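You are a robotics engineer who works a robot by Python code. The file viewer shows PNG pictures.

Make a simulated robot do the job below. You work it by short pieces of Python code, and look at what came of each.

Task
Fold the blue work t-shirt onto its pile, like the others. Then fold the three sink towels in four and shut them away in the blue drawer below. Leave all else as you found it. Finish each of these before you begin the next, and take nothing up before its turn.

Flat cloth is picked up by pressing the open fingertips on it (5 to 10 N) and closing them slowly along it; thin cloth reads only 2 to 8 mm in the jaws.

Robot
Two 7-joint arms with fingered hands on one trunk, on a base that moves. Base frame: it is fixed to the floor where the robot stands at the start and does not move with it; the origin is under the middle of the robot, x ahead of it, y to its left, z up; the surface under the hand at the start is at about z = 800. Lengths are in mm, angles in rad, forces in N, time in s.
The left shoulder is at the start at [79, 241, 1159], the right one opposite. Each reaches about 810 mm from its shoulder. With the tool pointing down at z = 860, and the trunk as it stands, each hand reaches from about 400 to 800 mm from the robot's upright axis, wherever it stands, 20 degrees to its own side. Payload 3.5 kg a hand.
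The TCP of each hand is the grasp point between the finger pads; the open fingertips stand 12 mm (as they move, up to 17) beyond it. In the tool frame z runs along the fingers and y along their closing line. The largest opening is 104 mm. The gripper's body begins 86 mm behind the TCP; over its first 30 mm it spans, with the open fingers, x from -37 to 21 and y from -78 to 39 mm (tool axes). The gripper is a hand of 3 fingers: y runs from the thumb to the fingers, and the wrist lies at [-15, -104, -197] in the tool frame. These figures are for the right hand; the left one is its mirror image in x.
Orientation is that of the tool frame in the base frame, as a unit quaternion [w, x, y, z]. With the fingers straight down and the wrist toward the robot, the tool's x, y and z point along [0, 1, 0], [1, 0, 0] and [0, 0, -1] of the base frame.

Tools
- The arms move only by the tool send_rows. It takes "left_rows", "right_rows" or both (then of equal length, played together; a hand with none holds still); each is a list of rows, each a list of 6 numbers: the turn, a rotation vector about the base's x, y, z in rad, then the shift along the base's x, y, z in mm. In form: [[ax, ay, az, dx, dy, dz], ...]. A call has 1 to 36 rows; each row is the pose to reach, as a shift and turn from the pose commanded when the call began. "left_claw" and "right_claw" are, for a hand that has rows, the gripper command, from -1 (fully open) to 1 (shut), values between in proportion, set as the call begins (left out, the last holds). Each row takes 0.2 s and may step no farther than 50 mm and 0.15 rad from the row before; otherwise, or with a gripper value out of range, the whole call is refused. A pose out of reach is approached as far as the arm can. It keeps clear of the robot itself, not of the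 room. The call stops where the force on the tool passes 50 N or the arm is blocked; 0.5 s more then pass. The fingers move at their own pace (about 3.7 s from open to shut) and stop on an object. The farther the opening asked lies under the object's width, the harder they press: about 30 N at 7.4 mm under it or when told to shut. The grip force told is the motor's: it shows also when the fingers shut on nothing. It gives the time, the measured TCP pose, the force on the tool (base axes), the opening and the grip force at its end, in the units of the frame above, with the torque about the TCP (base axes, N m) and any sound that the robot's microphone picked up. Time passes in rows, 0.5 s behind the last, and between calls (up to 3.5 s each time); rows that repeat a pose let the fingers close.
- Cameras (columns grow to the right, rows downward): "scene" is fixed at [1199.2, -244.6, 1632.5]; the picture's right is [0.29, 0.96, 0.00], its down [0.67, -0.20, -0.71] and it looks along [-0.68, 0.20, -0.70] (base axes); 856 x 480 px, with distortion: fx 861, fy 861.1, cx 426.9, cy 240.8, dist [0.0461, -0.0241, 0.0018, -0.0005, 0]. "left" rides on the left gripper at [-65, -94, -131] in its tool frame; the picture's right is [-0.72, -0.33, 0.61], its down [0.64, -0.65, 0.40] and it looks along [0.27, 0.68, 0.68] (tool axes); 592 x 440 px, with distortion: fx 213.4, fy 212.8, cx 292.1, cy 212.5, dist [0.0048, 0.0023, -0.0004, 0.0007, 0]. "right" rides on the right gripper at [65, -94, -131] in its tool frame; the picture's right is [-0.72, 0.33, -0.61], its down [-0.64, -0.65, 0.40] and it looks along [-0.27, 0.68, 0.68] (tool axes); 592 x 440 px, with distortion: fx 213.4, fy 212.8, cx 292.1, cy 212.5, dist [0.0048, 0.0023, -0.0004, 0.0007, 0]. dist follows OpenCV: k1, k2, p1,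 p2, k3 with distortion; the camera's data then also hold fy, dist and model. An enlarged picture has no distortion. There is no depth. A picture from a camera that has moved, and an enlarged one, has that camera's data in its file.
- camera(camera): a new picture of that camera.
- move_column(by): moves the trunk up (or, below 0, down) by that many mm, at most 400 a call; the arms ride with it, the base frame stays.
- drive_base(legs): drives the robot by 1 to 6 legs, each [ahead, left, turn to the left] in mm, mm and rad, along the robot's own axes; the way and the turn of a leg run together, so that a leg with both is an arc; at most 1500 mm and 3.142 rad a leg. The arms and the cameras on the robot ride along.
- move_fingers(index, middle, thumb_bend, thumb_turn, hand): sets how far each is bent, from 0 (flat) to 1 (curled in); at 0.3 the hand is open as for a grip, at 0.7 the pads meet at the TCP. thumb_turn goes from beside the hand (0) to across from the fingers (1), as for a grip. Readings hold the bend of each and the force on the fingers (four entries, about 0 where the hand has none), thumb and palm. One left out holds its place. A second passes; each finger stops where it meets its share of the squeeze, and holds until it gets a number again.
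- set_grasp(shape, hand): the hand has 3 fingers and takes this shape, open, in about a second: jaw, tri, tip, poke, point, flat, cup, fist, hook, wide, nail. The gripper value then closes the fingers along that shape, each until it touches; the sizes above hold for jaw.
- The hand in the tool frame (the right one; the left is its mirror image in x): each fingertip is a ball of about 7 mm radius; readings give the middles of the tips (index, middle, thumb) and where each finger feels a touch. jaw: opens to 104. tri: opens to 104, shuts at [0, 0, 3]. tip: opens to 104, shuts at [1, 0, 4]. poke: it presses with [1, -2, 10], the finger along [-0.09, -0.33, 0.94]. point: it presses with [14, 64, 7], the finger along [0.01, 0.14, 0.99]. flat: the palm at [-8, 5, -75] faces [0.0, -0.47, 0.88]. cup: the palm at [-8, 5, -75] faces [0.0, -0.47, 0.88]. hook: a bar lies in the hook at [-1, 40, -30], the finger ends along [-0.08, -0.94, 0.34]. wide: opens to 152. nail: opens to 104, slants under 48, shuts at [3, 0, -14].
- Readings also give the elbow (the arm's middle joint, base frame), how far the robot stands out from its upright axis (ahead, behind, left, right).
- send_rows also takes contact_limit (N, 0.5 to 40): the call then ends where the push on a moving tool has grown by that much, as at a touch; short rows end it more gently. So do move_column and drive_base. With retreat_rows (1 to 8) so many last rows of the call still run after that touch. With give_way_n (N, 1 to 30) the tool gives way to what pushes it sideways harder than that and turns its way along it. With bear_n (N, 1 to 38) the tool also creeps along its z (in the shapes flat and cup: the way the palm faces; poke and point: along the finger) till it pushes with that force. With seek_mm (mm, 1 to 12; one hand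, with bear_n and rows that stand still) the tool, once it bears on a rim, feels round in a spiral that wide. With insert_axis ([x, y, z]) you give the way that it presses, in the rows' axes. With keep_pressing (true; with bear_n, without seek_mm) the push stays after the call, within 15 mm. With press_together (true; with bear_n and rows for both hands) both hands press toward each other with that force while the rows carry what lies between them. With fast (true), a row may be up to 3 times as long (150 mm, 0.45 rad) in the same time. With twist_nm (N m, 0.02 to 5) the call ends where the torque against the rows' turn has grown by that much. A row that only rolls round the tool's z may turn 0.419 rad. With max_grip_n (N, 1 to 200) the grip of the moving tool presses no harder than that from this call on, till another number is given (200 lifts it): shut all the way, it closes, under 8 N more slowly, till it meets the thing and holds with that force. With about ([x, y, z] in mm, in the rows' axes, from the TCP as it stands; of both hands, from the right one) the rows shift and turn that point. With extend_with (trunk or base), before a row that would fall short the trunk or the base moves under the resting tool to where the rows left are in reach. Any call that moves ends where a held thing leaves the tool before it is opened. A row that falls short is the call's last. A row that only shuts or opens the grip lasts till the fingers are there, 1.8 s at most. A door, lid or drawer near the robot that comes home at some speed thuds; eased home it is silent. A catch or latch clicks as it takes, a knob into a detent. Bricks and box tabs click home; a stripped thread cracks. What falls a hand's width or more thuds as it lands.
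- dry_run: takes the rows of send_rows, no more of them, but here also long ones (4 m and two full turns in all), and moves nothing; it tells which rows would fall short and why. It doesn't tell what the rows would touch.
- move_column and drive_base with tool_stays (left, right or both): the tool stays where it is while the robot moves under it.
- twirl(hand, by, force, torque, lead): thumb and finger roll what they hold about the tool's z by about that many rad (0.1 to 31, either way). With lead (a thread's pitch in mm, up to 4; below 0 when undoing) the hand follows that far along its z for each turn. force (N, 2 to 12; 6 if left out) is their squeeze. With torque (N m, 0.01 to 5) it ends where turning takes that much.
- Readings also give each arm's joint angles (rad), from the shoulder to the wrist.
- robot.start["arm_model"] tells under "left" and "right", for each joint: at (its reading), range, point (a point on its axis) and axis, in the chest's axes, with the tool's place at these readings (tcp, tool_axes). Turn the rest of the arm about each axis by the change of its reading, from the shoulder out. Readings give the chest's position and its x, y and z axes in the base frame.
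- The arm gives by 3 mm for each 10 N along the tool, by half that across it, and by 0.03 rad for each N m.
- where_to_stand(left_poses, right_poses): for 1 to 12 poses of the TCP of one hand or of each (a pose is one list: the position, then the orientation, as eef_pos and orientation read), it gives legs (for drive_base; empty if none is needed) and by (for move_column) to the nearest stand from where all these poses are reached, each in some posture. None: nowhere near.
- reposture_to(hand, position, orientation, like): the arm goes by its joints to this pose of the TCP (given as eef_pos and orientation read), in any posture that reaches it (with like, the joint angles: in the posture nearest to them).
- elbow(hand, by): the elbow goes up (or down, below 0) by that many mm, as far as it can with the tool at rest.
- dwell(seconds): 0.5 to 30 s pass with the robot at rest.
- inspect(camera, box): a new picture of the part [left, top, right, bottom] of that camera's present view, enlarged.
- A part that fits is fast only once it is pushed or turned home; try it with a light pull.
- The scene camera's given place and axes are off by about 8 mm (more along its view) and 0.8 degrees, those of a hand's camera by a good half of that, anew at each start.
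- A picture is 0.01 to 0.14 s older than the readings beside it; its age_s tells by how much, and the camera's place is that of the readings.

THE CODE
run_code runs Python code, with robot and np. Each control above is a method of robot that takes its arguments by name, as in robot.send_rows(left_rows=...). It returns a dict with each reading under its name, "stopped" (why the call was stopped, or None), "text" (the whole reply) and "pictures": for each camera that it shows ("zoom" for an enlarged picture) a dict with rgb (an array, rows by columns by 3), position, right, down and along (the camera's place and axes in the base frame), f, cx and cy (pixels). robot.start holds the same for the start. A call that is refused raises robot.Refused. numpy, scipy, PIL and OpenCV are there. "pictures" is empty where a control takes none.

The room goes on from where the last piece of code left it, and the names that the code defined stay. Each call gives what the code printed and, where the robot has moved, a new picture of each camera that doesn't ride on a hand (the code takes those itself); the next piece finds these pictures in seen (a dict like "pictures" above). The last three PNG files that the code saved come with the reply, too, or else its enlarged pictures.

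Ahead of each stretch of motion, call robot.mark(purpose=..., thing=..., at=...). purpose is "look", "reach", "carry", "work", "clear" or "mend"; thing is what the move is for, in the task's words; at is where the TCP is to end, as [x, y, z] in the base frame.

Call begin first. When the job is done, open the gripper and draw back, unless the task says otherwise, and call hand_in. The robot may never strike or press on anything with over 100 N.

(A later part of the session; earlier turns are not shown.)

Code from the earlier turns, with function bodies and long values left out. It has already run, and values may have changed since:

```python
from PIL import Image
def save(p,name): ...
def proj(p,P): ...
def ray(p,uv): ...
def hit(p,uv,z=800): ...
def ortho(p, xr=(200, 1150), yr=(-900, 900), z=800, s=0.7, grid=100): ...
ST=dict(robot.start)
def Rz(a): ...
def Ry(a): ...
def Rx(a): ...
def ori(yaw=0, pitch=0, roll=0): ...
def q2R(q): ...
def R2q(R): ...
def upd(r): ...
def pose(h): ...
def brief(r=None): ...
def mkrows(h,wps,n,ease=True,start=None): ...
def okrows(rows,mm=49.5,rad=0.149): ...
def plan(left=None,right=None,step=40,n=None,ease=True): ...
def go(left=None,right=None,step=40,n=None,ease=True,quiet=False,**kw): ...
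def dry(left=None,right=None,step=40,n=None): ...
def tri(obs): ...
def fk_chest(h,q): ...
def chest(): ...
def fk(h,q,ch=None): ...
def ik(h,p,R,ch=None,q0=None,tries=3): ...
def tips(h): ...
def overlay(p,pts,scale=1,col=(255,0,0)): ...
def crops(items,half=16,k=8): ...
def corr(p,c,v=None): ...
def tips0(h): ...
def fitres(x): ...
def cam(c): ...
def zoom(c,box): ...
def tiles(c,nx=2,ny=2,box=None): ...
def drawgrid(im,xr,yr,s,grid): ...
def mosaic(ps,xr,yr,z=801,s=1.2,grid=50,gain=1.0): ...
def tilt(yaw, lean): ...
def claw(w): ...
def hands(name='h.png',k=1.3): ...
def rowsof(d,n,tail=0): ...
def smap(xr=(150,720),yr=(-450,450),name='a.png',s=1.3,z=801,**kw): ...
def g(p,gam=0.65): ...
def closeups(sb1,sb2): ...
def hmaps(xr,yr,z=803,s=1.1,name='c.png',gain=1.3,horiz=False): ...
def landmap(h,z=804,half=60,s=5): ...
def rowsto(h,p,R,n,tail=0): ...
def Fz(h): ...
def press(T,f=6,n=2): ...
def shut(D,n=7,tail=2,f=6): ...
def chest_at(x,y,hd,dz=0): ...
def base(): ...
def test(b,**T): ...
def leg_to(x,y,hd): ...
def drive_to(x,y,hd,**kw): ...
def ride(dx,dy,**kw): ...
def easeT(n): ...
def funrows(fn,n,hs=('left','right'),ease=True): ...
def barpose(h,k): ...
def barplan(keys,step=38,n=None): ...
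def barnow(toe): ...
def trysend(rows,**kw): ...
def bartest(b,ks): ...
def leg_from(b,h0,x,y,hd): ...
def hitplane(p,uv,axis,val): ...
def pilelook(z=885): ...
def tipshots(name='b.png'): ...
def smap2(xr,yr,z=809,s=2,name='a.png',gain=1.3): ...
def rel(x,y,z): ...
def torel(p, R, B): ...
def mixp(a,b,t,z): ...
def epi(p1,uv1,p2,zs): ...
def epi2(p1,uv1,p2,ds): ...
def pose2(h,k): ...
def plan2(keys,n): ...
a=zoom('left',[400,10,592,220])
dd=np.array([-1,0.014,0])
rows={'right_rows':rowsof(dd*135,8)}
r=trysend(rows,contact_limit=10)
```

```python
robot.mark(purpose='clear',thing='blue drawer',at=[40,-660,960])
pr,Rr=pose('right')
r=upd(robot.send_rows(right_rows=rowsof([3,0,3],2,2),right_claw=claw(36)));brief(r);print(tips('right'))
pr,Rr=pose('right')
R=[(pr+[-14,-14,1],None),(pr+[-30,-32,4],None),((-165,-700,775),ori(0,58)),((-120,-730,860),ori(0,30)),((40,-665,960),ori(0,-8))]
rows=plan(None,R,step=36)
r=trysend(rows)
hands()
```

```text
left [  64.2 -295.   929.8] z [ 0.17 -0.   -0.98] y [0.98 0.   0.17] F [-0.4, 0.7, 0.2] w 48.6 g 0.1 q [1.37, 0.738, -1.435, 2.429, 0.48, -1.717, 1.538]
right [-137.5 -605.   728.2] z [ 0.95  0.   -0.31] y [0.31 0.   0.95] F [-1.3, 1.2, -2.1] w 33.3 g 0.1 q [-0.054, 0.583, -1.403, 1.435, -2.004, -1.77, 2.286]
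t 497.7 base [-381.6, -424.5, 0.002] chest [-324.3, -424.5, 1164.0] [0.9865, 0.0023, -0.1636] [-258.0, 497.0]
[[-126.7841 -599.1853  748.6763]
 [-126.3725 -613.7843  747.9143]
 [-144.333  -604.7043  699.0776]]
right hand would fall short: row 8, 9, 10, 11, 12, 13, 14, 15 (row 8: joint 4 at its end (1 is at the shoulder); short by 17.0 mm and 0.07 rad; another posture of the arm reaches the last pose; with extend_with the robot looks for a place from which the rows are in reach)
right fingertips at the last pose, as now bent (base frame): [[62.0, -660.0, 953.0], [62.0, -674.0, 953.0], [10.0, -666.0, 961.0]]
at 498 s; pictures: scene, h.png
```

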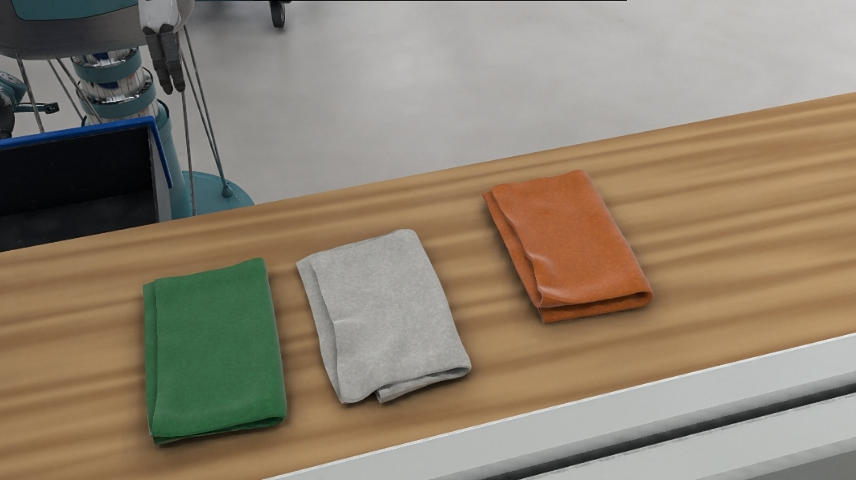

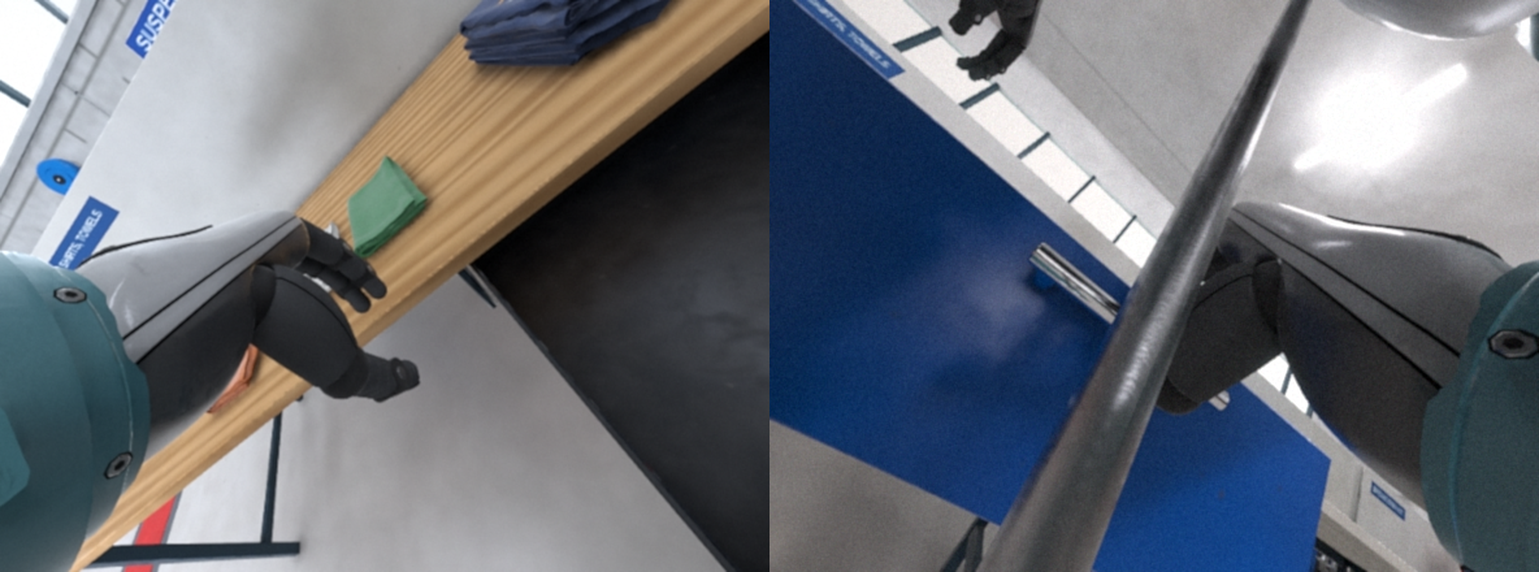

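```python
R=[(pr+[-14,-14,0],None),(pr+[-28,-32,3],None),((-165,-700,770),ori(0,68)),((-130,-745,825),ori(0,52)),((-20,-745,860),ori(0,30)),((70,-690,925),ori(0,0))]
rows=plan(None,R,step=36)
r=trysend(rows)
a,b=hands()
Image.fromarray(np.hstack([g(a,.45),g(b,.45)])).resize((1776,660),Image.LANCZOS).save('a.png')
```

```text
right hand would fall short: row 10, 11, 12, 13, 14, 15, 16 (row 10: joint 4 at its end (1 is at the shoulder); short by 17.0 mm and 0.052 rad; another posture of the arm reaches the last pose; with extend_with the robot looks for a place from which the rows are in reach)
right fingertips at the last pose, as now bent (base frame): [[93.0, -685.0, 921.0], [93.0, -699.0, 921.0], [40.0, -691.0, 922.0]]
at 498 s; pictures: scene, h.png, a.png
```

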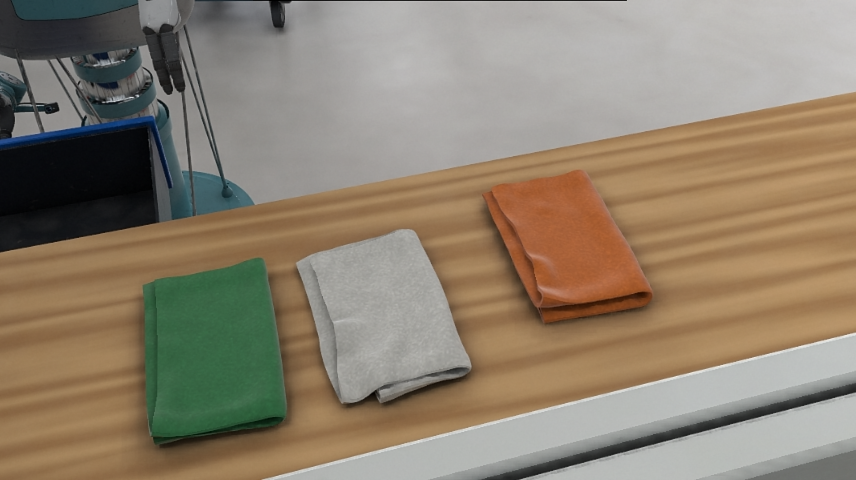

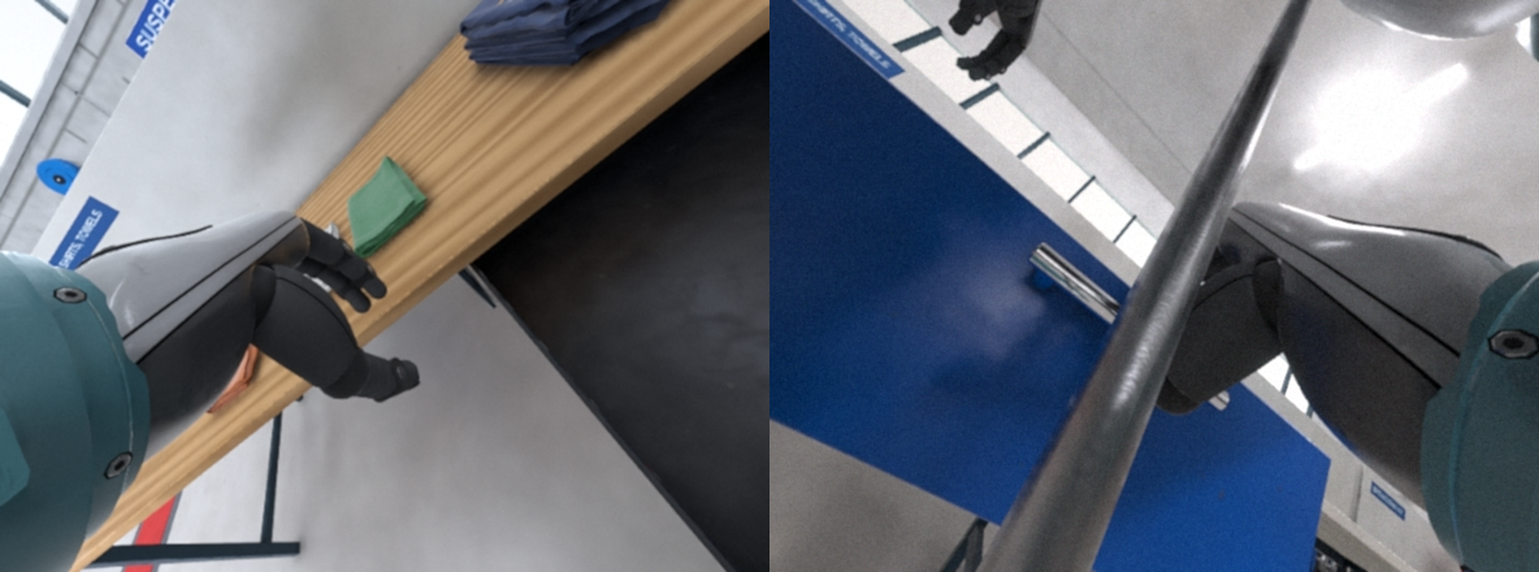

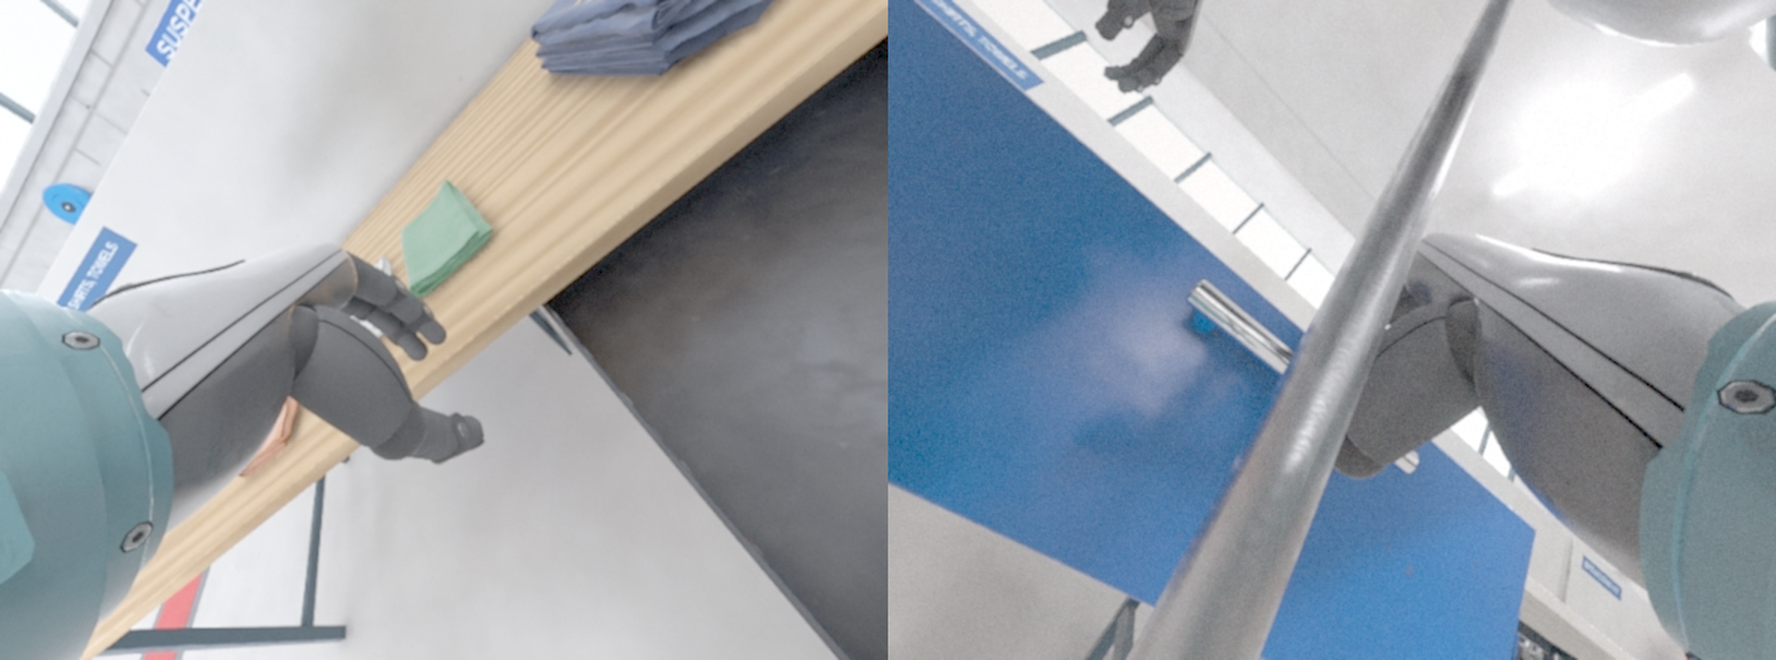

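```python
R=[(pr+[-14,-14,0],None),(pr+[-28,-32,3],None),((-165,-700,770),ori(0,70)),((-130,-730,835),ori(0,66)),((10,-725,855),ori(0,56)),((105,-705,885),ori(0,32)),((110,-680,930),ori(0,0))]
rows=plan(None,R,step=36)
r=trysend(rows)
a,b=hands()
Image.fromarray(np.hstack([g(a,.45),g(b,.45)])).resize((1776,660),Image.LANCZOS).save('a.png')
```

```text
left [  64.3 -295.   929.9] z [ 0.17 -0.   -0.98] y [0.98 0.   0.17] F [-0.9, 0.8, 0.0] w 48.6 g 0.1 q [1.37, 0.738, -1.435, 2.429, 0.48, -1.717, 1.538]
right [ 110.  -679.6  930.5] z [-0.  0. -1.] y [ 1.  0. -0.] F [-0.5, 1.1, -0.5] w 36.2 g 0.0 q [1.028, 1.03, -0.859, 2.208, 0.798, -1.473, 0.977]
t 502.1 base [-381.6, -424.5, 0.002] chest [-324.2, -424.3, 1164.0] [0.9865, 0.0023, -0.1636] [-258.0, 497.0]
at 502 s; pictures: scene, h.png, a.png
```

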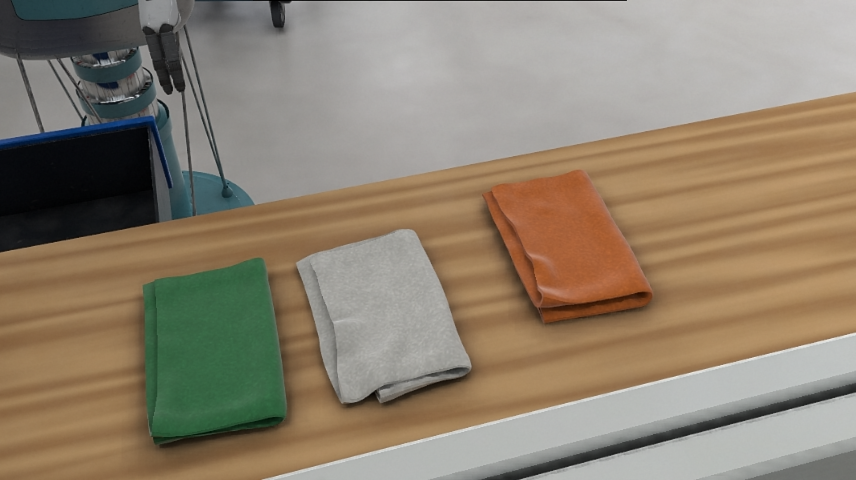

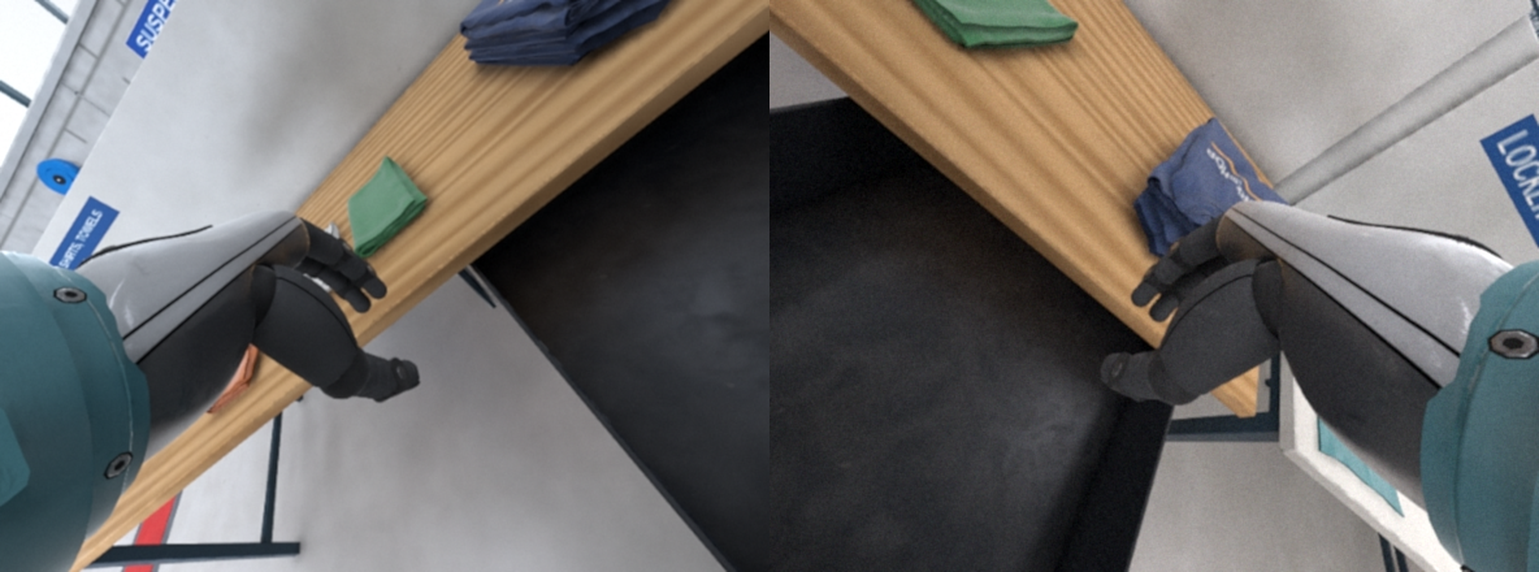

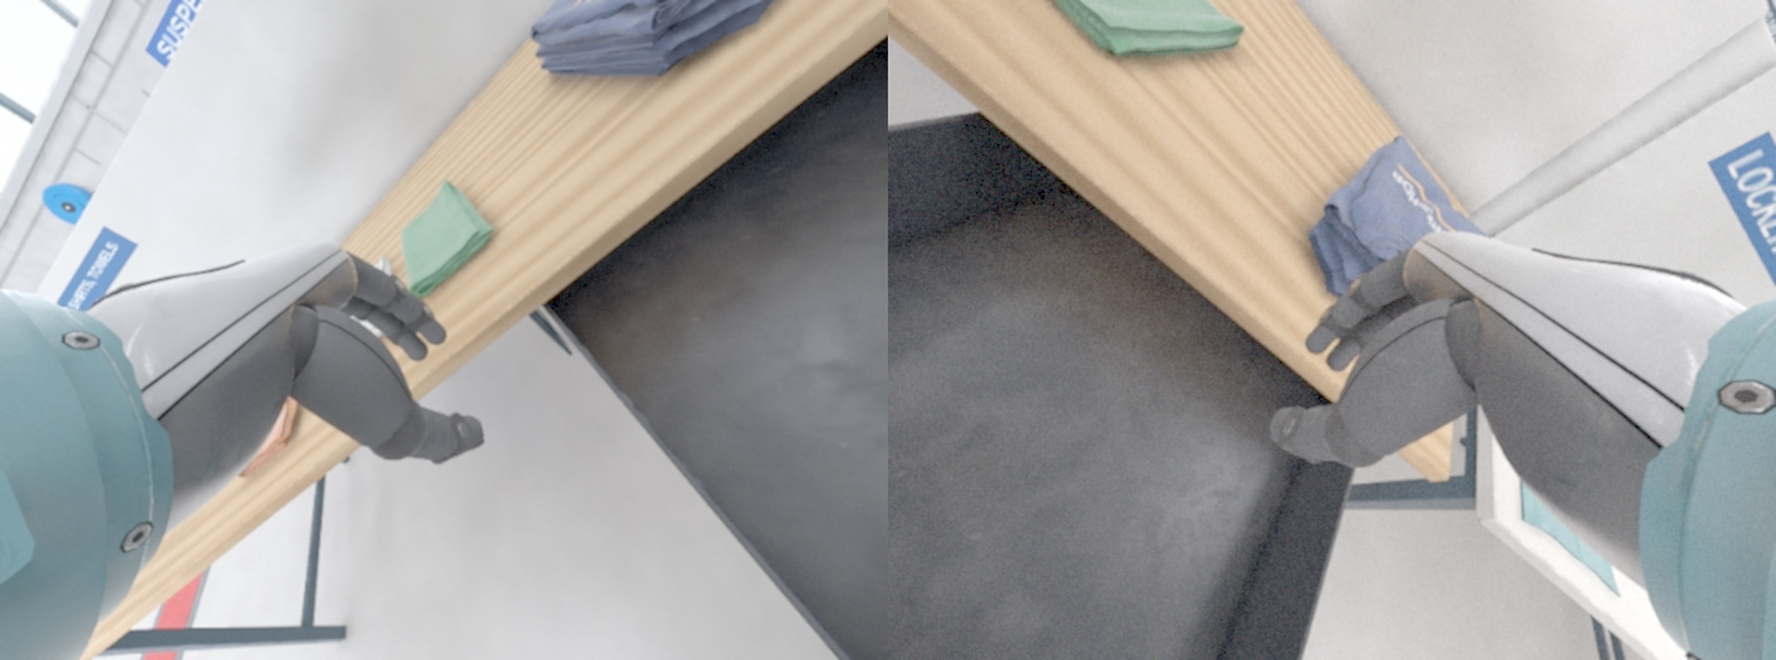

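```python
def yz(p,uv,zs): return [np.round(hit(p,uv,z)) for z in zs]
print('Lwall top L',yz(a,(703/1.5,503/1.5),(720,740,760)))
print('Lwall top R',yz(b,((935-888)/1.5,119/1.5),(720,740,760)))
S=cam('scene');print('Lwall top S',yz(S,(167,200),(720,740,760)),'front top',yz(S,(155,117),(750,765)),yz(S,(0,137),(765,)),'floor/front',yz(S,(70,208),(615,625,635)))
print('Lwall floor R',yz(b,((950-888)/1.5,228/1.5),(610,620,630,640)))
print('Rwall top R',yz(b,((1325-888)/1.5,580/1.5),(720,740,760)))
print('Rwall floor R',yz(b,((1250-888)/1.5,572/1.5),(610,620,630,640)))
Z=zoom('scene',[0,100,220,260]);Image.fromarray(g(Z,.45)).save('a.png')
smap2((280,660),(-420,290),z=818,s=1.8,name='b.png')
```

```text
Lwall top L [array([  13., -352.,  720.]), array([   9., -352.,  740.]), array([   5., -353.,  760.])]
Lwall top R [array([ 223., -330.,  720.]), array([ 211., -347.,  740.]), array([ 199., -364.,  760.])]
Lwall top S [array([  87., -343.,  720.]), array([ 112., -341.,  740.]), array([ 136., -338.,  760.])] front top [array([ -97., -341.,  750.]), array([ -75., -340.,  765.])] [array([ -91., -580.,  765.])] floor/front [array([ -67., -516.,  615.]), array([ -54., -513.,  625.]), array([ -42., -510.,  635.])]
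Lwall floor R [array([ 192., -356.,  610.]), array([ 189., -361.,  620.]), array([ 185., -367.,  630.]), array([ 181., -373.,  640.])]
Rwall top R [array([  73., -885.,  720.]), array([  70., -869.,  740.]), array([  67., -854.,  760.])]
Rwall floor R [array([  57., -857.,  610.]), array([  57., -852.,  620.]), array([  56., -847.,  630.]), array([  55., -841.,  640.])]
at 502 s; pictures: a.png, b.png
```

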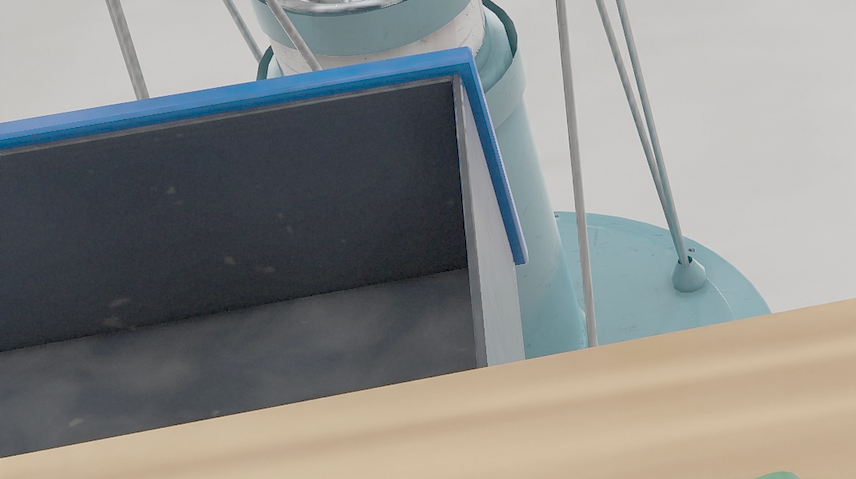

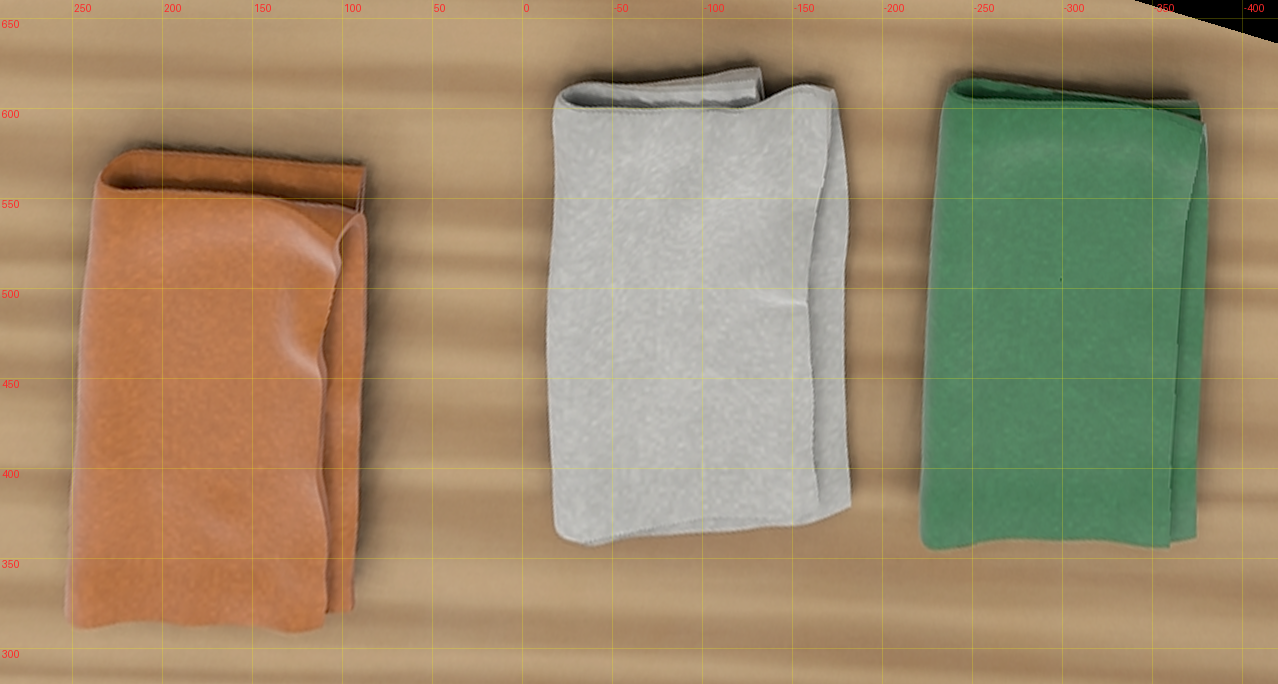

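```python
def tcp_for_fingers(F,R,w): return np.array(F,float)-R[:,1]*(w/2+7)-R[:,2]*4.5
W=56;yg=-297
R0=ori(0,4);P0=tcp_for_fingers((402,yg,850),R0,W);print(P0)
rows=plan([((250,yg,905),ori(0,8)),(P0,R0),(P0-[0,0,28],R0)],None)
print(robot.dry_run(**rows)['text'][:400])
test((-381.6,-424.5,0),left=[(P0-[0,0,28],R0)])
test((-230,-130,-30),left=[(P0-[0,0,28],R0),((200,yg,822),R0),((203,yg,798),ori(0,50)),((211,yg,816),ori(0,50)),((280,yg,950),ori(-15,35)),((300,yg,1090),ori(-30,25))])
test((-150,-100,-80),left=[((70,-815,870),ori(-90,25)),((70,-700,760),ori(-90,20)),((70,-605,655),ori(-90,15))])
```

```text
[ 366.7714 -297.      852.0476]
every row is in reach
left fingertips at the last pose, as now bent (base frame): [[399.0, -303.0, 822.0], [399.0, -286.0, 822.0], [334.0, -297.0, 819.0]]
(-381.6, -424.5, 0)
   l 0 [ 1.44  0.03 -1.39  0.42  0.91 -0.73  0.6 ]
(-230, -130, -30)
   l 0 [ 1.23  0.42 -1.33  1.54  0.39 -1.58  1.58]
   l 0 [ 1.18  0.31 -1.52  1.95  0.38 -1.99  1.96]
   l 0 [ 0.67  0.12 -1.55  1.57 -0.96 -2.01  1.7 ]
   l 0 [ 0.69  0.14 -1.52  1.64 -0.96 -2.01  1.64]
   l 0 [ 1.29  0.48 -1.53  2.18 -0.12 -1.95  1.6 ]
   l 0 [ 1.54  0.62 -1.11  2.22  0.54 -1.75  1.24]
(-150, -100, -80)
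   l 0 [ 1.41  0.33 -1.53  1.1   0.31 -0.64  1.22]
   l 0 [ 1.12  0.52 -1.51  1.46  0.02 -0.8   1.41]
   l 0 [ 0.91  0.56 -1.58  1.49 -0.22 -0.8   1.6 ]
at 502 s; pictures: scene
```

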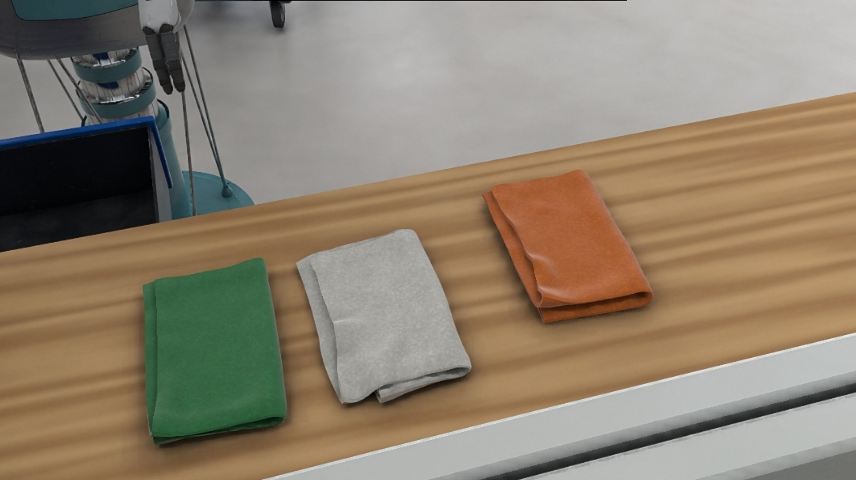

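```python
robot.mark(purpose='reach',thing='green sink towel',at=[367,-299,824])
yg=-299;P0=tcp_for_fingers((402,yg,850),R0,W)
r=trysend(plan([((250,yg,905),ori(0,8)),(P0+[-6,0,8],R0),(P0-[0,0,22],R0)],None),left_claw=claw(W))
press({'left':(P0-[0,0,27],R0)},f=3.5)
print(tips('left'));tipshots()
```

```text
left [ 366.3 -298.9  830.2] z [ 0.07  0.   -1.  ] y [1.   0.   0.07] F [-0.2, 0.9, -0.6] w 54.7 g 0.1 q [1.442, 0.014, -1.335, 0.403, 0.878, -0.747, 0.571]
right [ 110.1 -680.   930.3] z [ 0.  0. -1.] y [ 1. -0.  0.] F [-0.3, 1.7, 0.1] w 36.2 g 0.0 q [1.028, 1.031, -0.857, 2.21, 0.796, -1.473, 0.979]
t 504.8 base [-381.6, -424.5, 0.002] chest [-324.1, -424.5, 1163.3] [0.9864, 0.0024, -0.1641] [-258.0, 497.0]
left [ 367.8 -299.   823.5] z [ 0.07  0.   -1.  ] y [1.   0.   0.07] F [-0.9, 1.0, 2.1] w 55.7 g 0.0 q [1.445, -0.063, -1.306, 0.243, 0.915, -0.686, 0.476]
right [ 109.9 -679.9  930.3] z [ 0.  0. -1.] y [ 1. -0.  0.] F [-0.3, 1.9, -0.1] w 36.2 g 0.0 q [1.028, 1.031, -0.857, 2.21, 0.796, -1.473, 0.979]
t 506.0 base [-381.6, -424.5, 0.002] chest [-324.4, -424.4, 1163.4] [0.9865, 0.0024, -0.1639] [-258.0, 497.0]
[[ 402.8742 -305.1     822.2743]
 [ 403.2096 -287.4     823.2003]
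 [ 332.0586 -299.2     817.1596]]
at 506 s; pictures: scene, b.png
```

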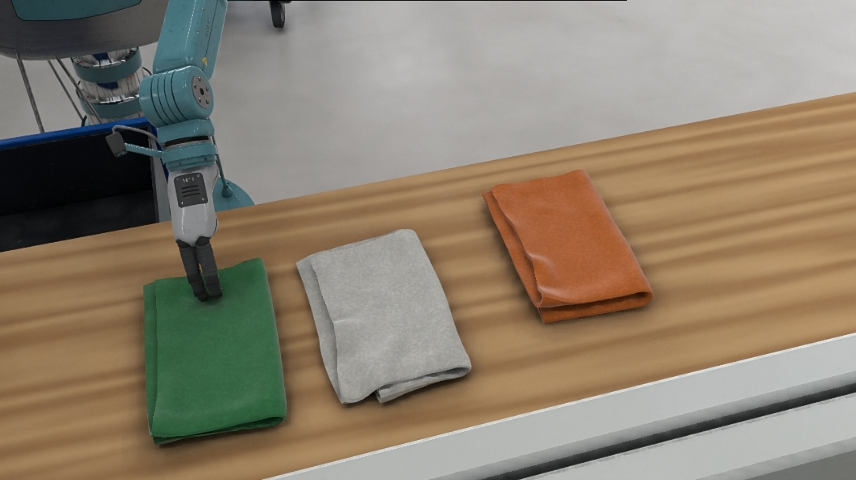

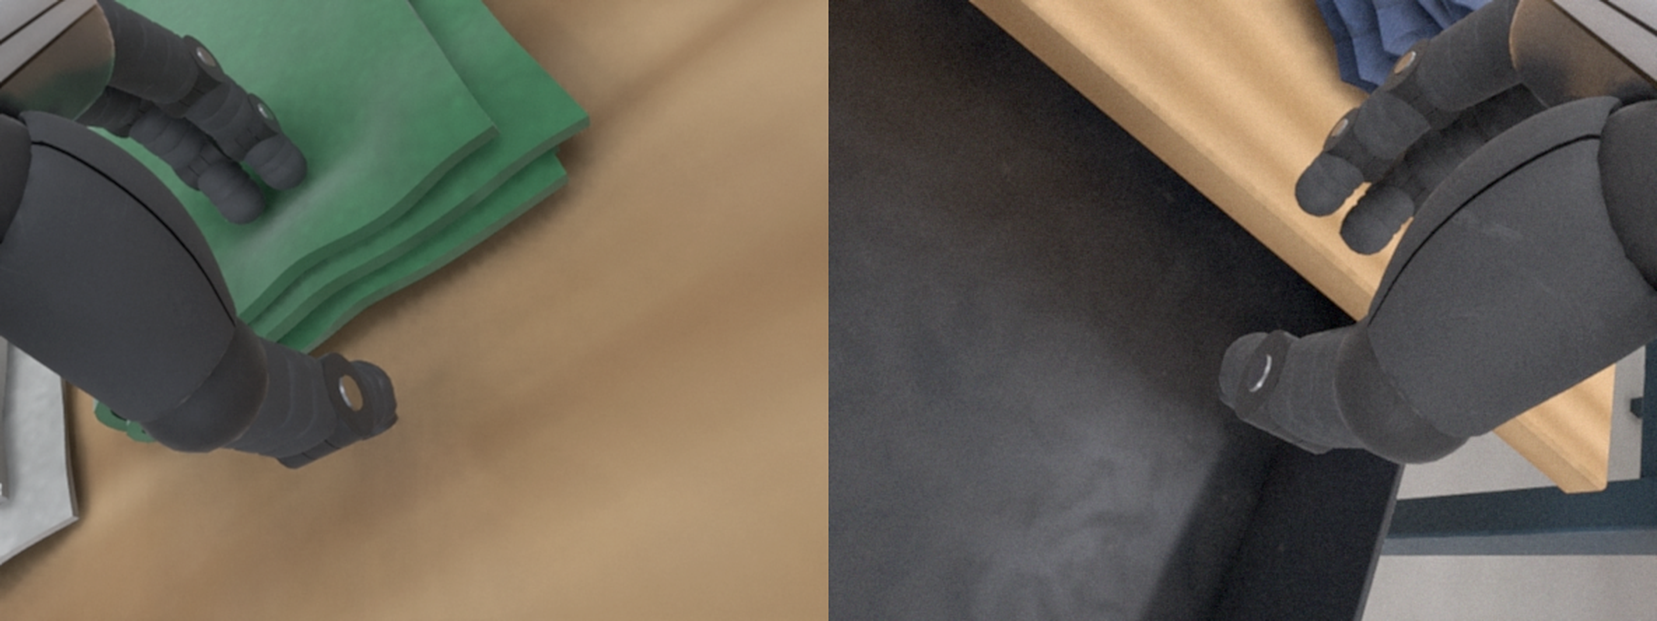

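```python
robot.mark(purpose='carry',thing='green sink towel',at=[200,-299,822])
r=upd(robot.send_rows(left_rows=rowsof([-50,0,-0.5],4),bear_n=4));brief(r)
print(tips('left'));tipshots()
```

```text
left [ 318.8 -299.5  821.7] z [ 0.08 -0.   -1.  ] y [ 1.   -0.    0.08] F [1.8, -0.4, 4.3] w 56.3 g 0.1 q [1.361, 0.286, -1.391, 1.009, 0.665, -0.93, 0.934]
right [ 110.  -680.3  930.3] z [ 0.  0. -1.] y [ 1. -0.  0.] F [-0.1, 1.9, -0.5] w 36.2 g 0.1 q [1.028, 1.031, -0.857, 2.21, 0.796, -1.473, 0.979]
t 507.3 base [-381.6, -424.5, 0.002] chest [-324.2, -424.7, 1163.4] [0.9865, 0.0023, -0.164] [-258.0, 497.0]
[[ 353.8719 -305.6495  820.6741]
 [ 353.5888 -288.9491  820.7518]
 [ 283.0951 -299.6492  815.1559]]
at 507 s; pictures: scene, b.png
```

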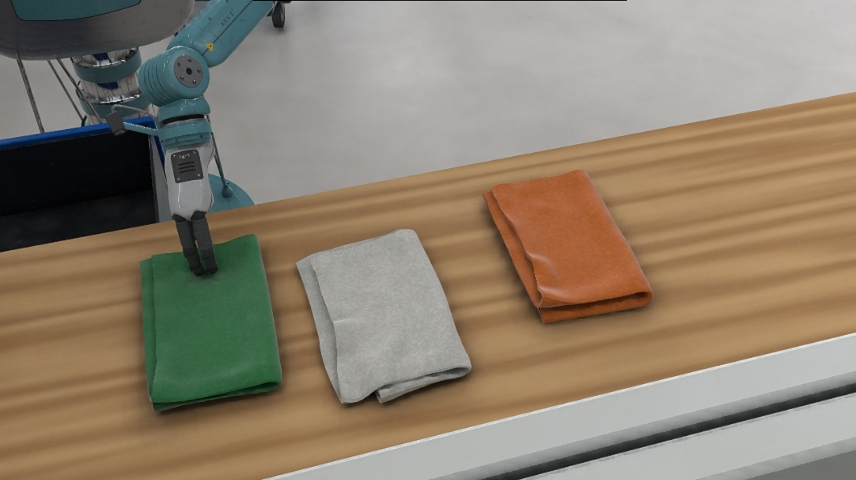

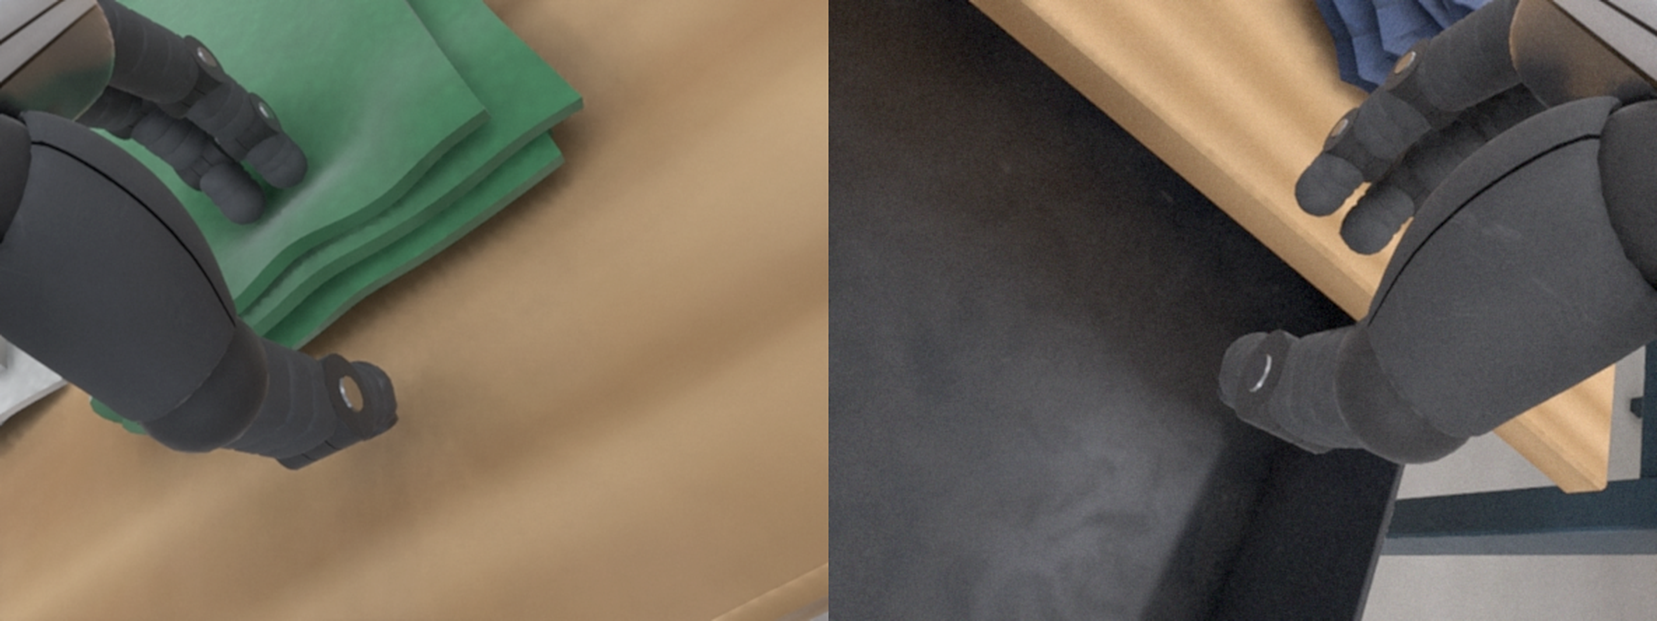

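```python
F=tips('left')[0]
r=upd(robot.send_rows(left_rows=rowsof([232-F[0],0,0],8),bear_n=3.5));brief(r)
print(tips('left'));tipshots();hmaps((150,330),(-400,-200),z=801,s=3,horiz=True)
```

```text
left [ 197.2 -299.4  820.7] z [ 0.08 -0.   -1.  ] y [ 1.   -0.    0.08] F [1.9, 0.1, 4.5] w 56.0 g 0.1 q [1.22, 0.565, -1.388, 1.717, 0.445, -1.241, 1.248]
right [ 109.8 -680.2  930.5] z [ 0.  0. -1.] y [ 1. -0.  0.] F [-0.1, 1.7, -0.4] w 36.2 g 0.0 q [1.028, 1.031, -0.857, 2.21, 0.796, -1.473, 0.979]
t 509.8 base [-381.6, -424.5, 0.002] chest [-324.4, -424.6, 1163.4] [0.9865, 0.0023, -0.1638] [-258.0, 497.0]
[[ 232.2779 -305.5527  819.9306]
 [ 231.9952 -288.8522  819.9826]
 [ 161.5422 -299.5567  813.904 ]]
at 510 s; pictures: scene, b.png, c.png
```

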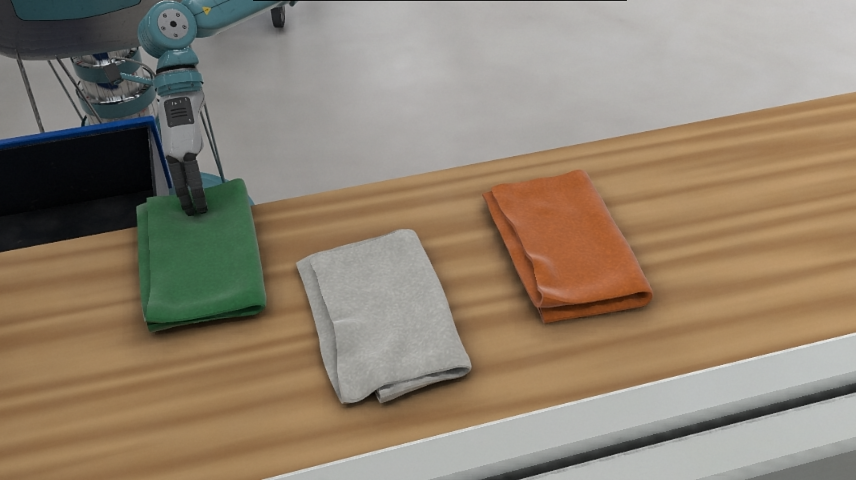

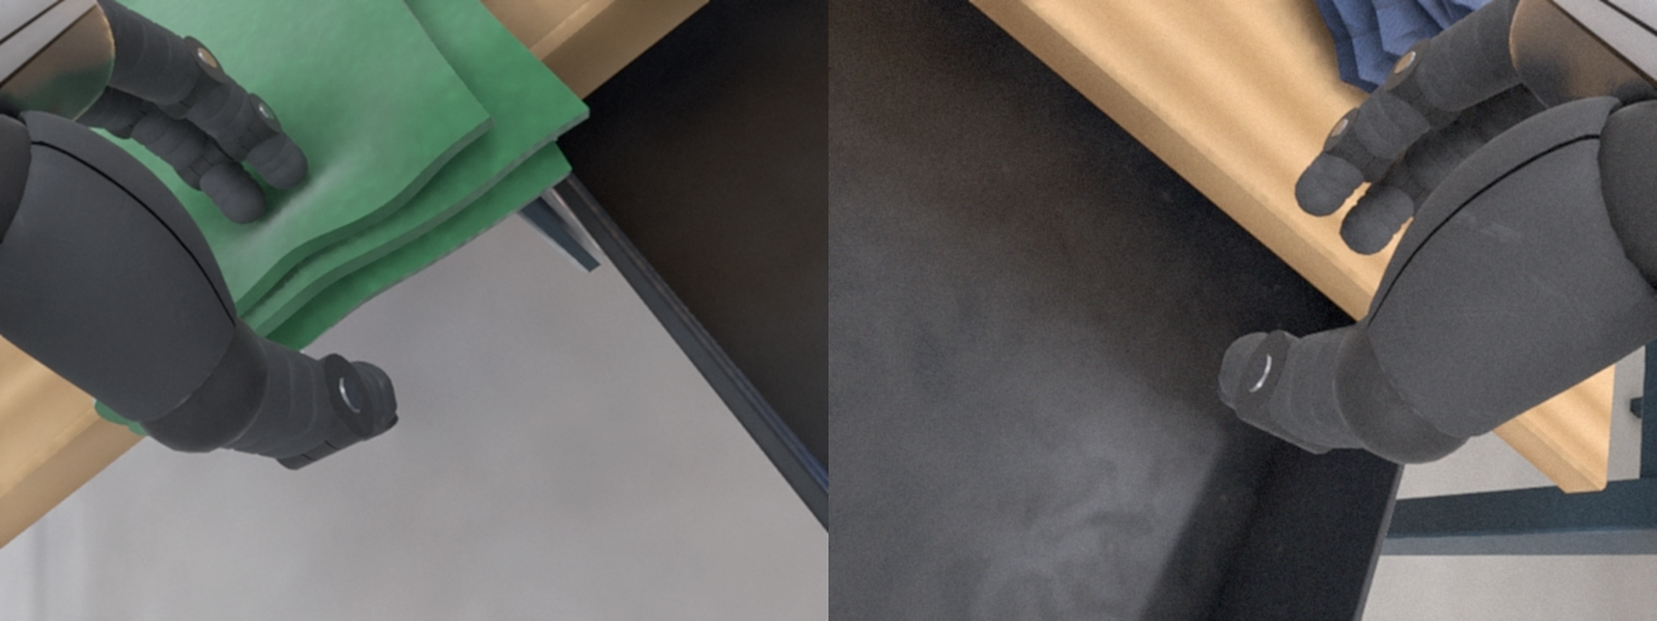

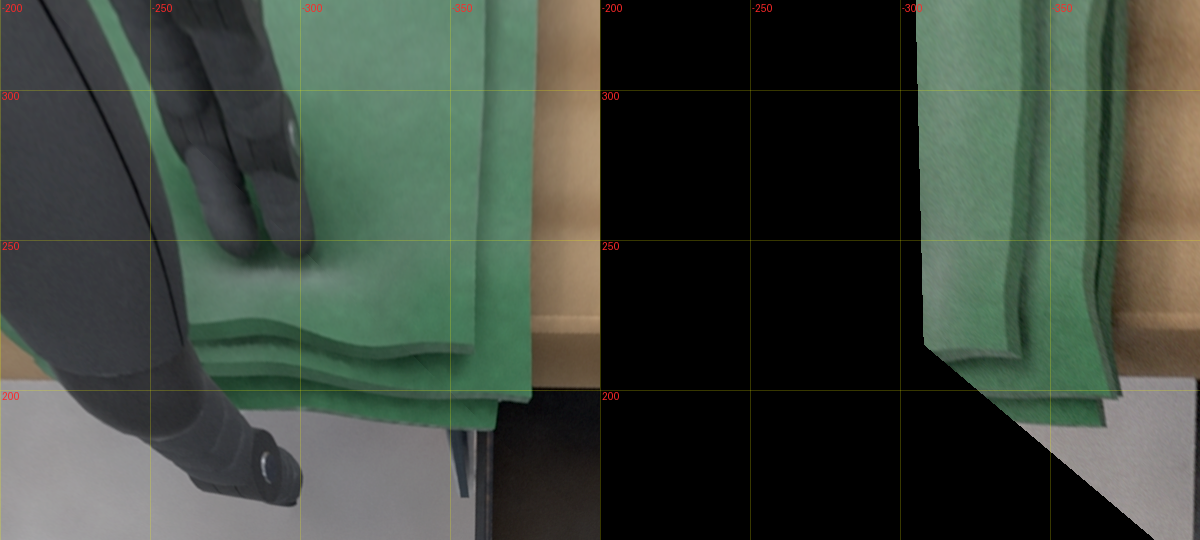

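```python
def rollunder(y,fx=229,yaw=0):
    F=tips('left')[:2].mean(0)
    L=[]
    for t,p in((.33,20),(.66,36),(1,52)):
        Rk=ori(yaw,p);L.append((tcp_for_fingers((F[0]+(fx-F[0])*t,y,F[2]+0.8),Rk,W),Rk))
    return trysend(plan(L,None,n=8))
r=rollunder(yg);print(tips('left'))
tipshots()
```

```text
left [ 201.7 -299.1  793.9] z [ 0.79  0.   -0.62] y [0.62 0.   0.79] F [-2.3, 1.3, 3.6] w 56.3 g 0.1 q [0.876, 0.532, -1.553, 1.599, -0.899, -1.229, 1.948]
right [ 109.7 -679.9  930.8] z [ 0.  0. -1.] y [ 1. -0.  0.] F [0.1, 0.9, -0.4] w 36.2 g 0.1 q [1.03, 1.031, -0.857, 2.211, 0.798, -1.475, 0.979]
t 511.8 base [-381.6, -424.5, 0.002] chest [-324.4, -424.5, 1162.9] [0.9864, 0.0024, -0.1642] [-258.0, 497.0]
[[ 226.8047 -303.9216  818.9439]
 [ 225.913  -288.4243  818.8447]
 [ 182.337  -299.3601  763.1966]]
at 512 s; pictures: scene, b.png
```

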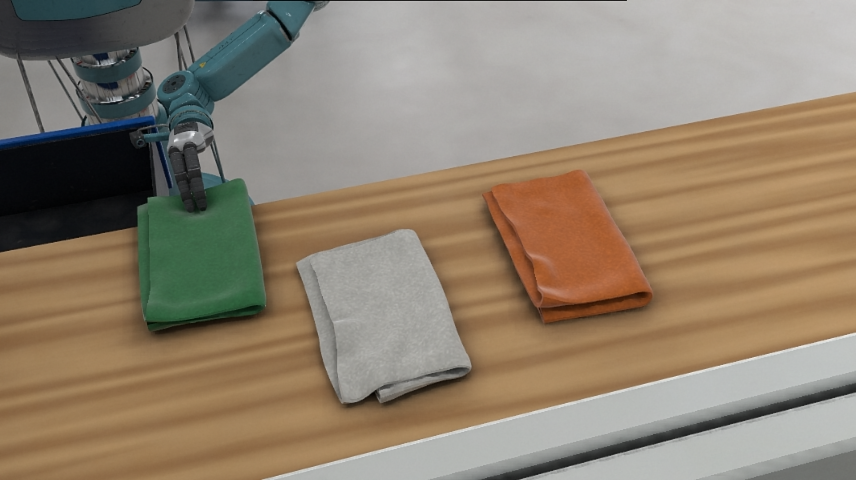

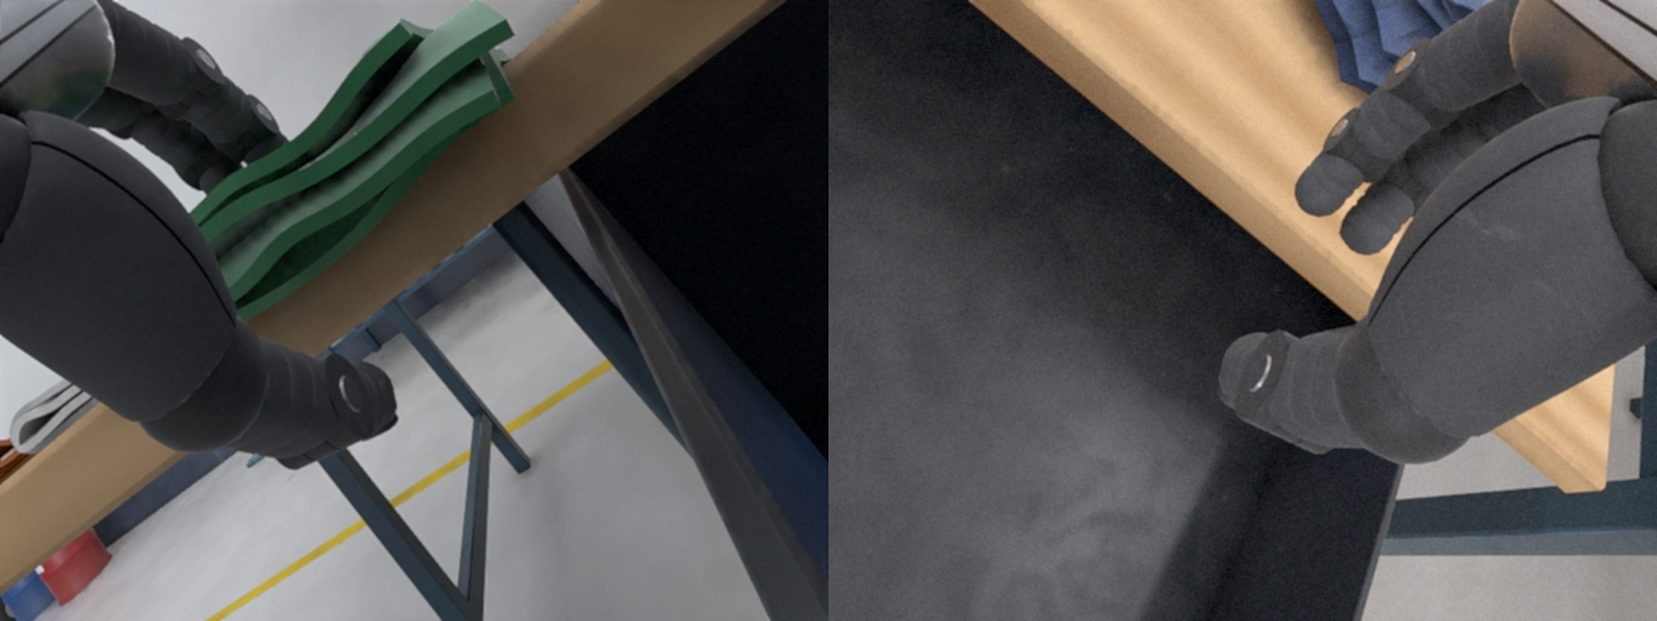

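```python
pl,Rl=pose('left')
shut({'left':np.array([214.5,yg,815])-pl},n=8,tail=3,f=None)
print(tips('left'),ST['left_finger forces']);tipshots()
```

```text
left [ 215.9 -298.4  815.7] z [ 0.78  0.   -0.62] y [0.62 0.   0.78] F [0.9, 1.0, 4.3] w 3.5 g 29.9 q [0.911, 0.546, -1.52, 1.634, -0.848, -1.206, 1.895]
right [ 109.9 -680.1  930.5] z [ 0.  0. -1.] y [ 1. -0.  0.] F [0.1, 1.2, -0.4] w 36.2 g 0.0 q [1.03, 1.031, -0.857, 2.211, 0.796, -1.473, 0.979]
t 514.5 base [-381.6, -424.5, 0.002] chest [-324.2, -424.6, 1162.9] [0.9864, 0.0023, -0.1643] [-258.0, 497.0]
[[ 225.5606 -305.4847  820.2978]
 [ 226.6422 -287.281   819.8236]
 [ 211.6024 -298.0888  804.3082]] [0.0, 0.0, 0.1, 0.1, 0.0, 0.0]
at 515 s; pictures: scene, b.png
```

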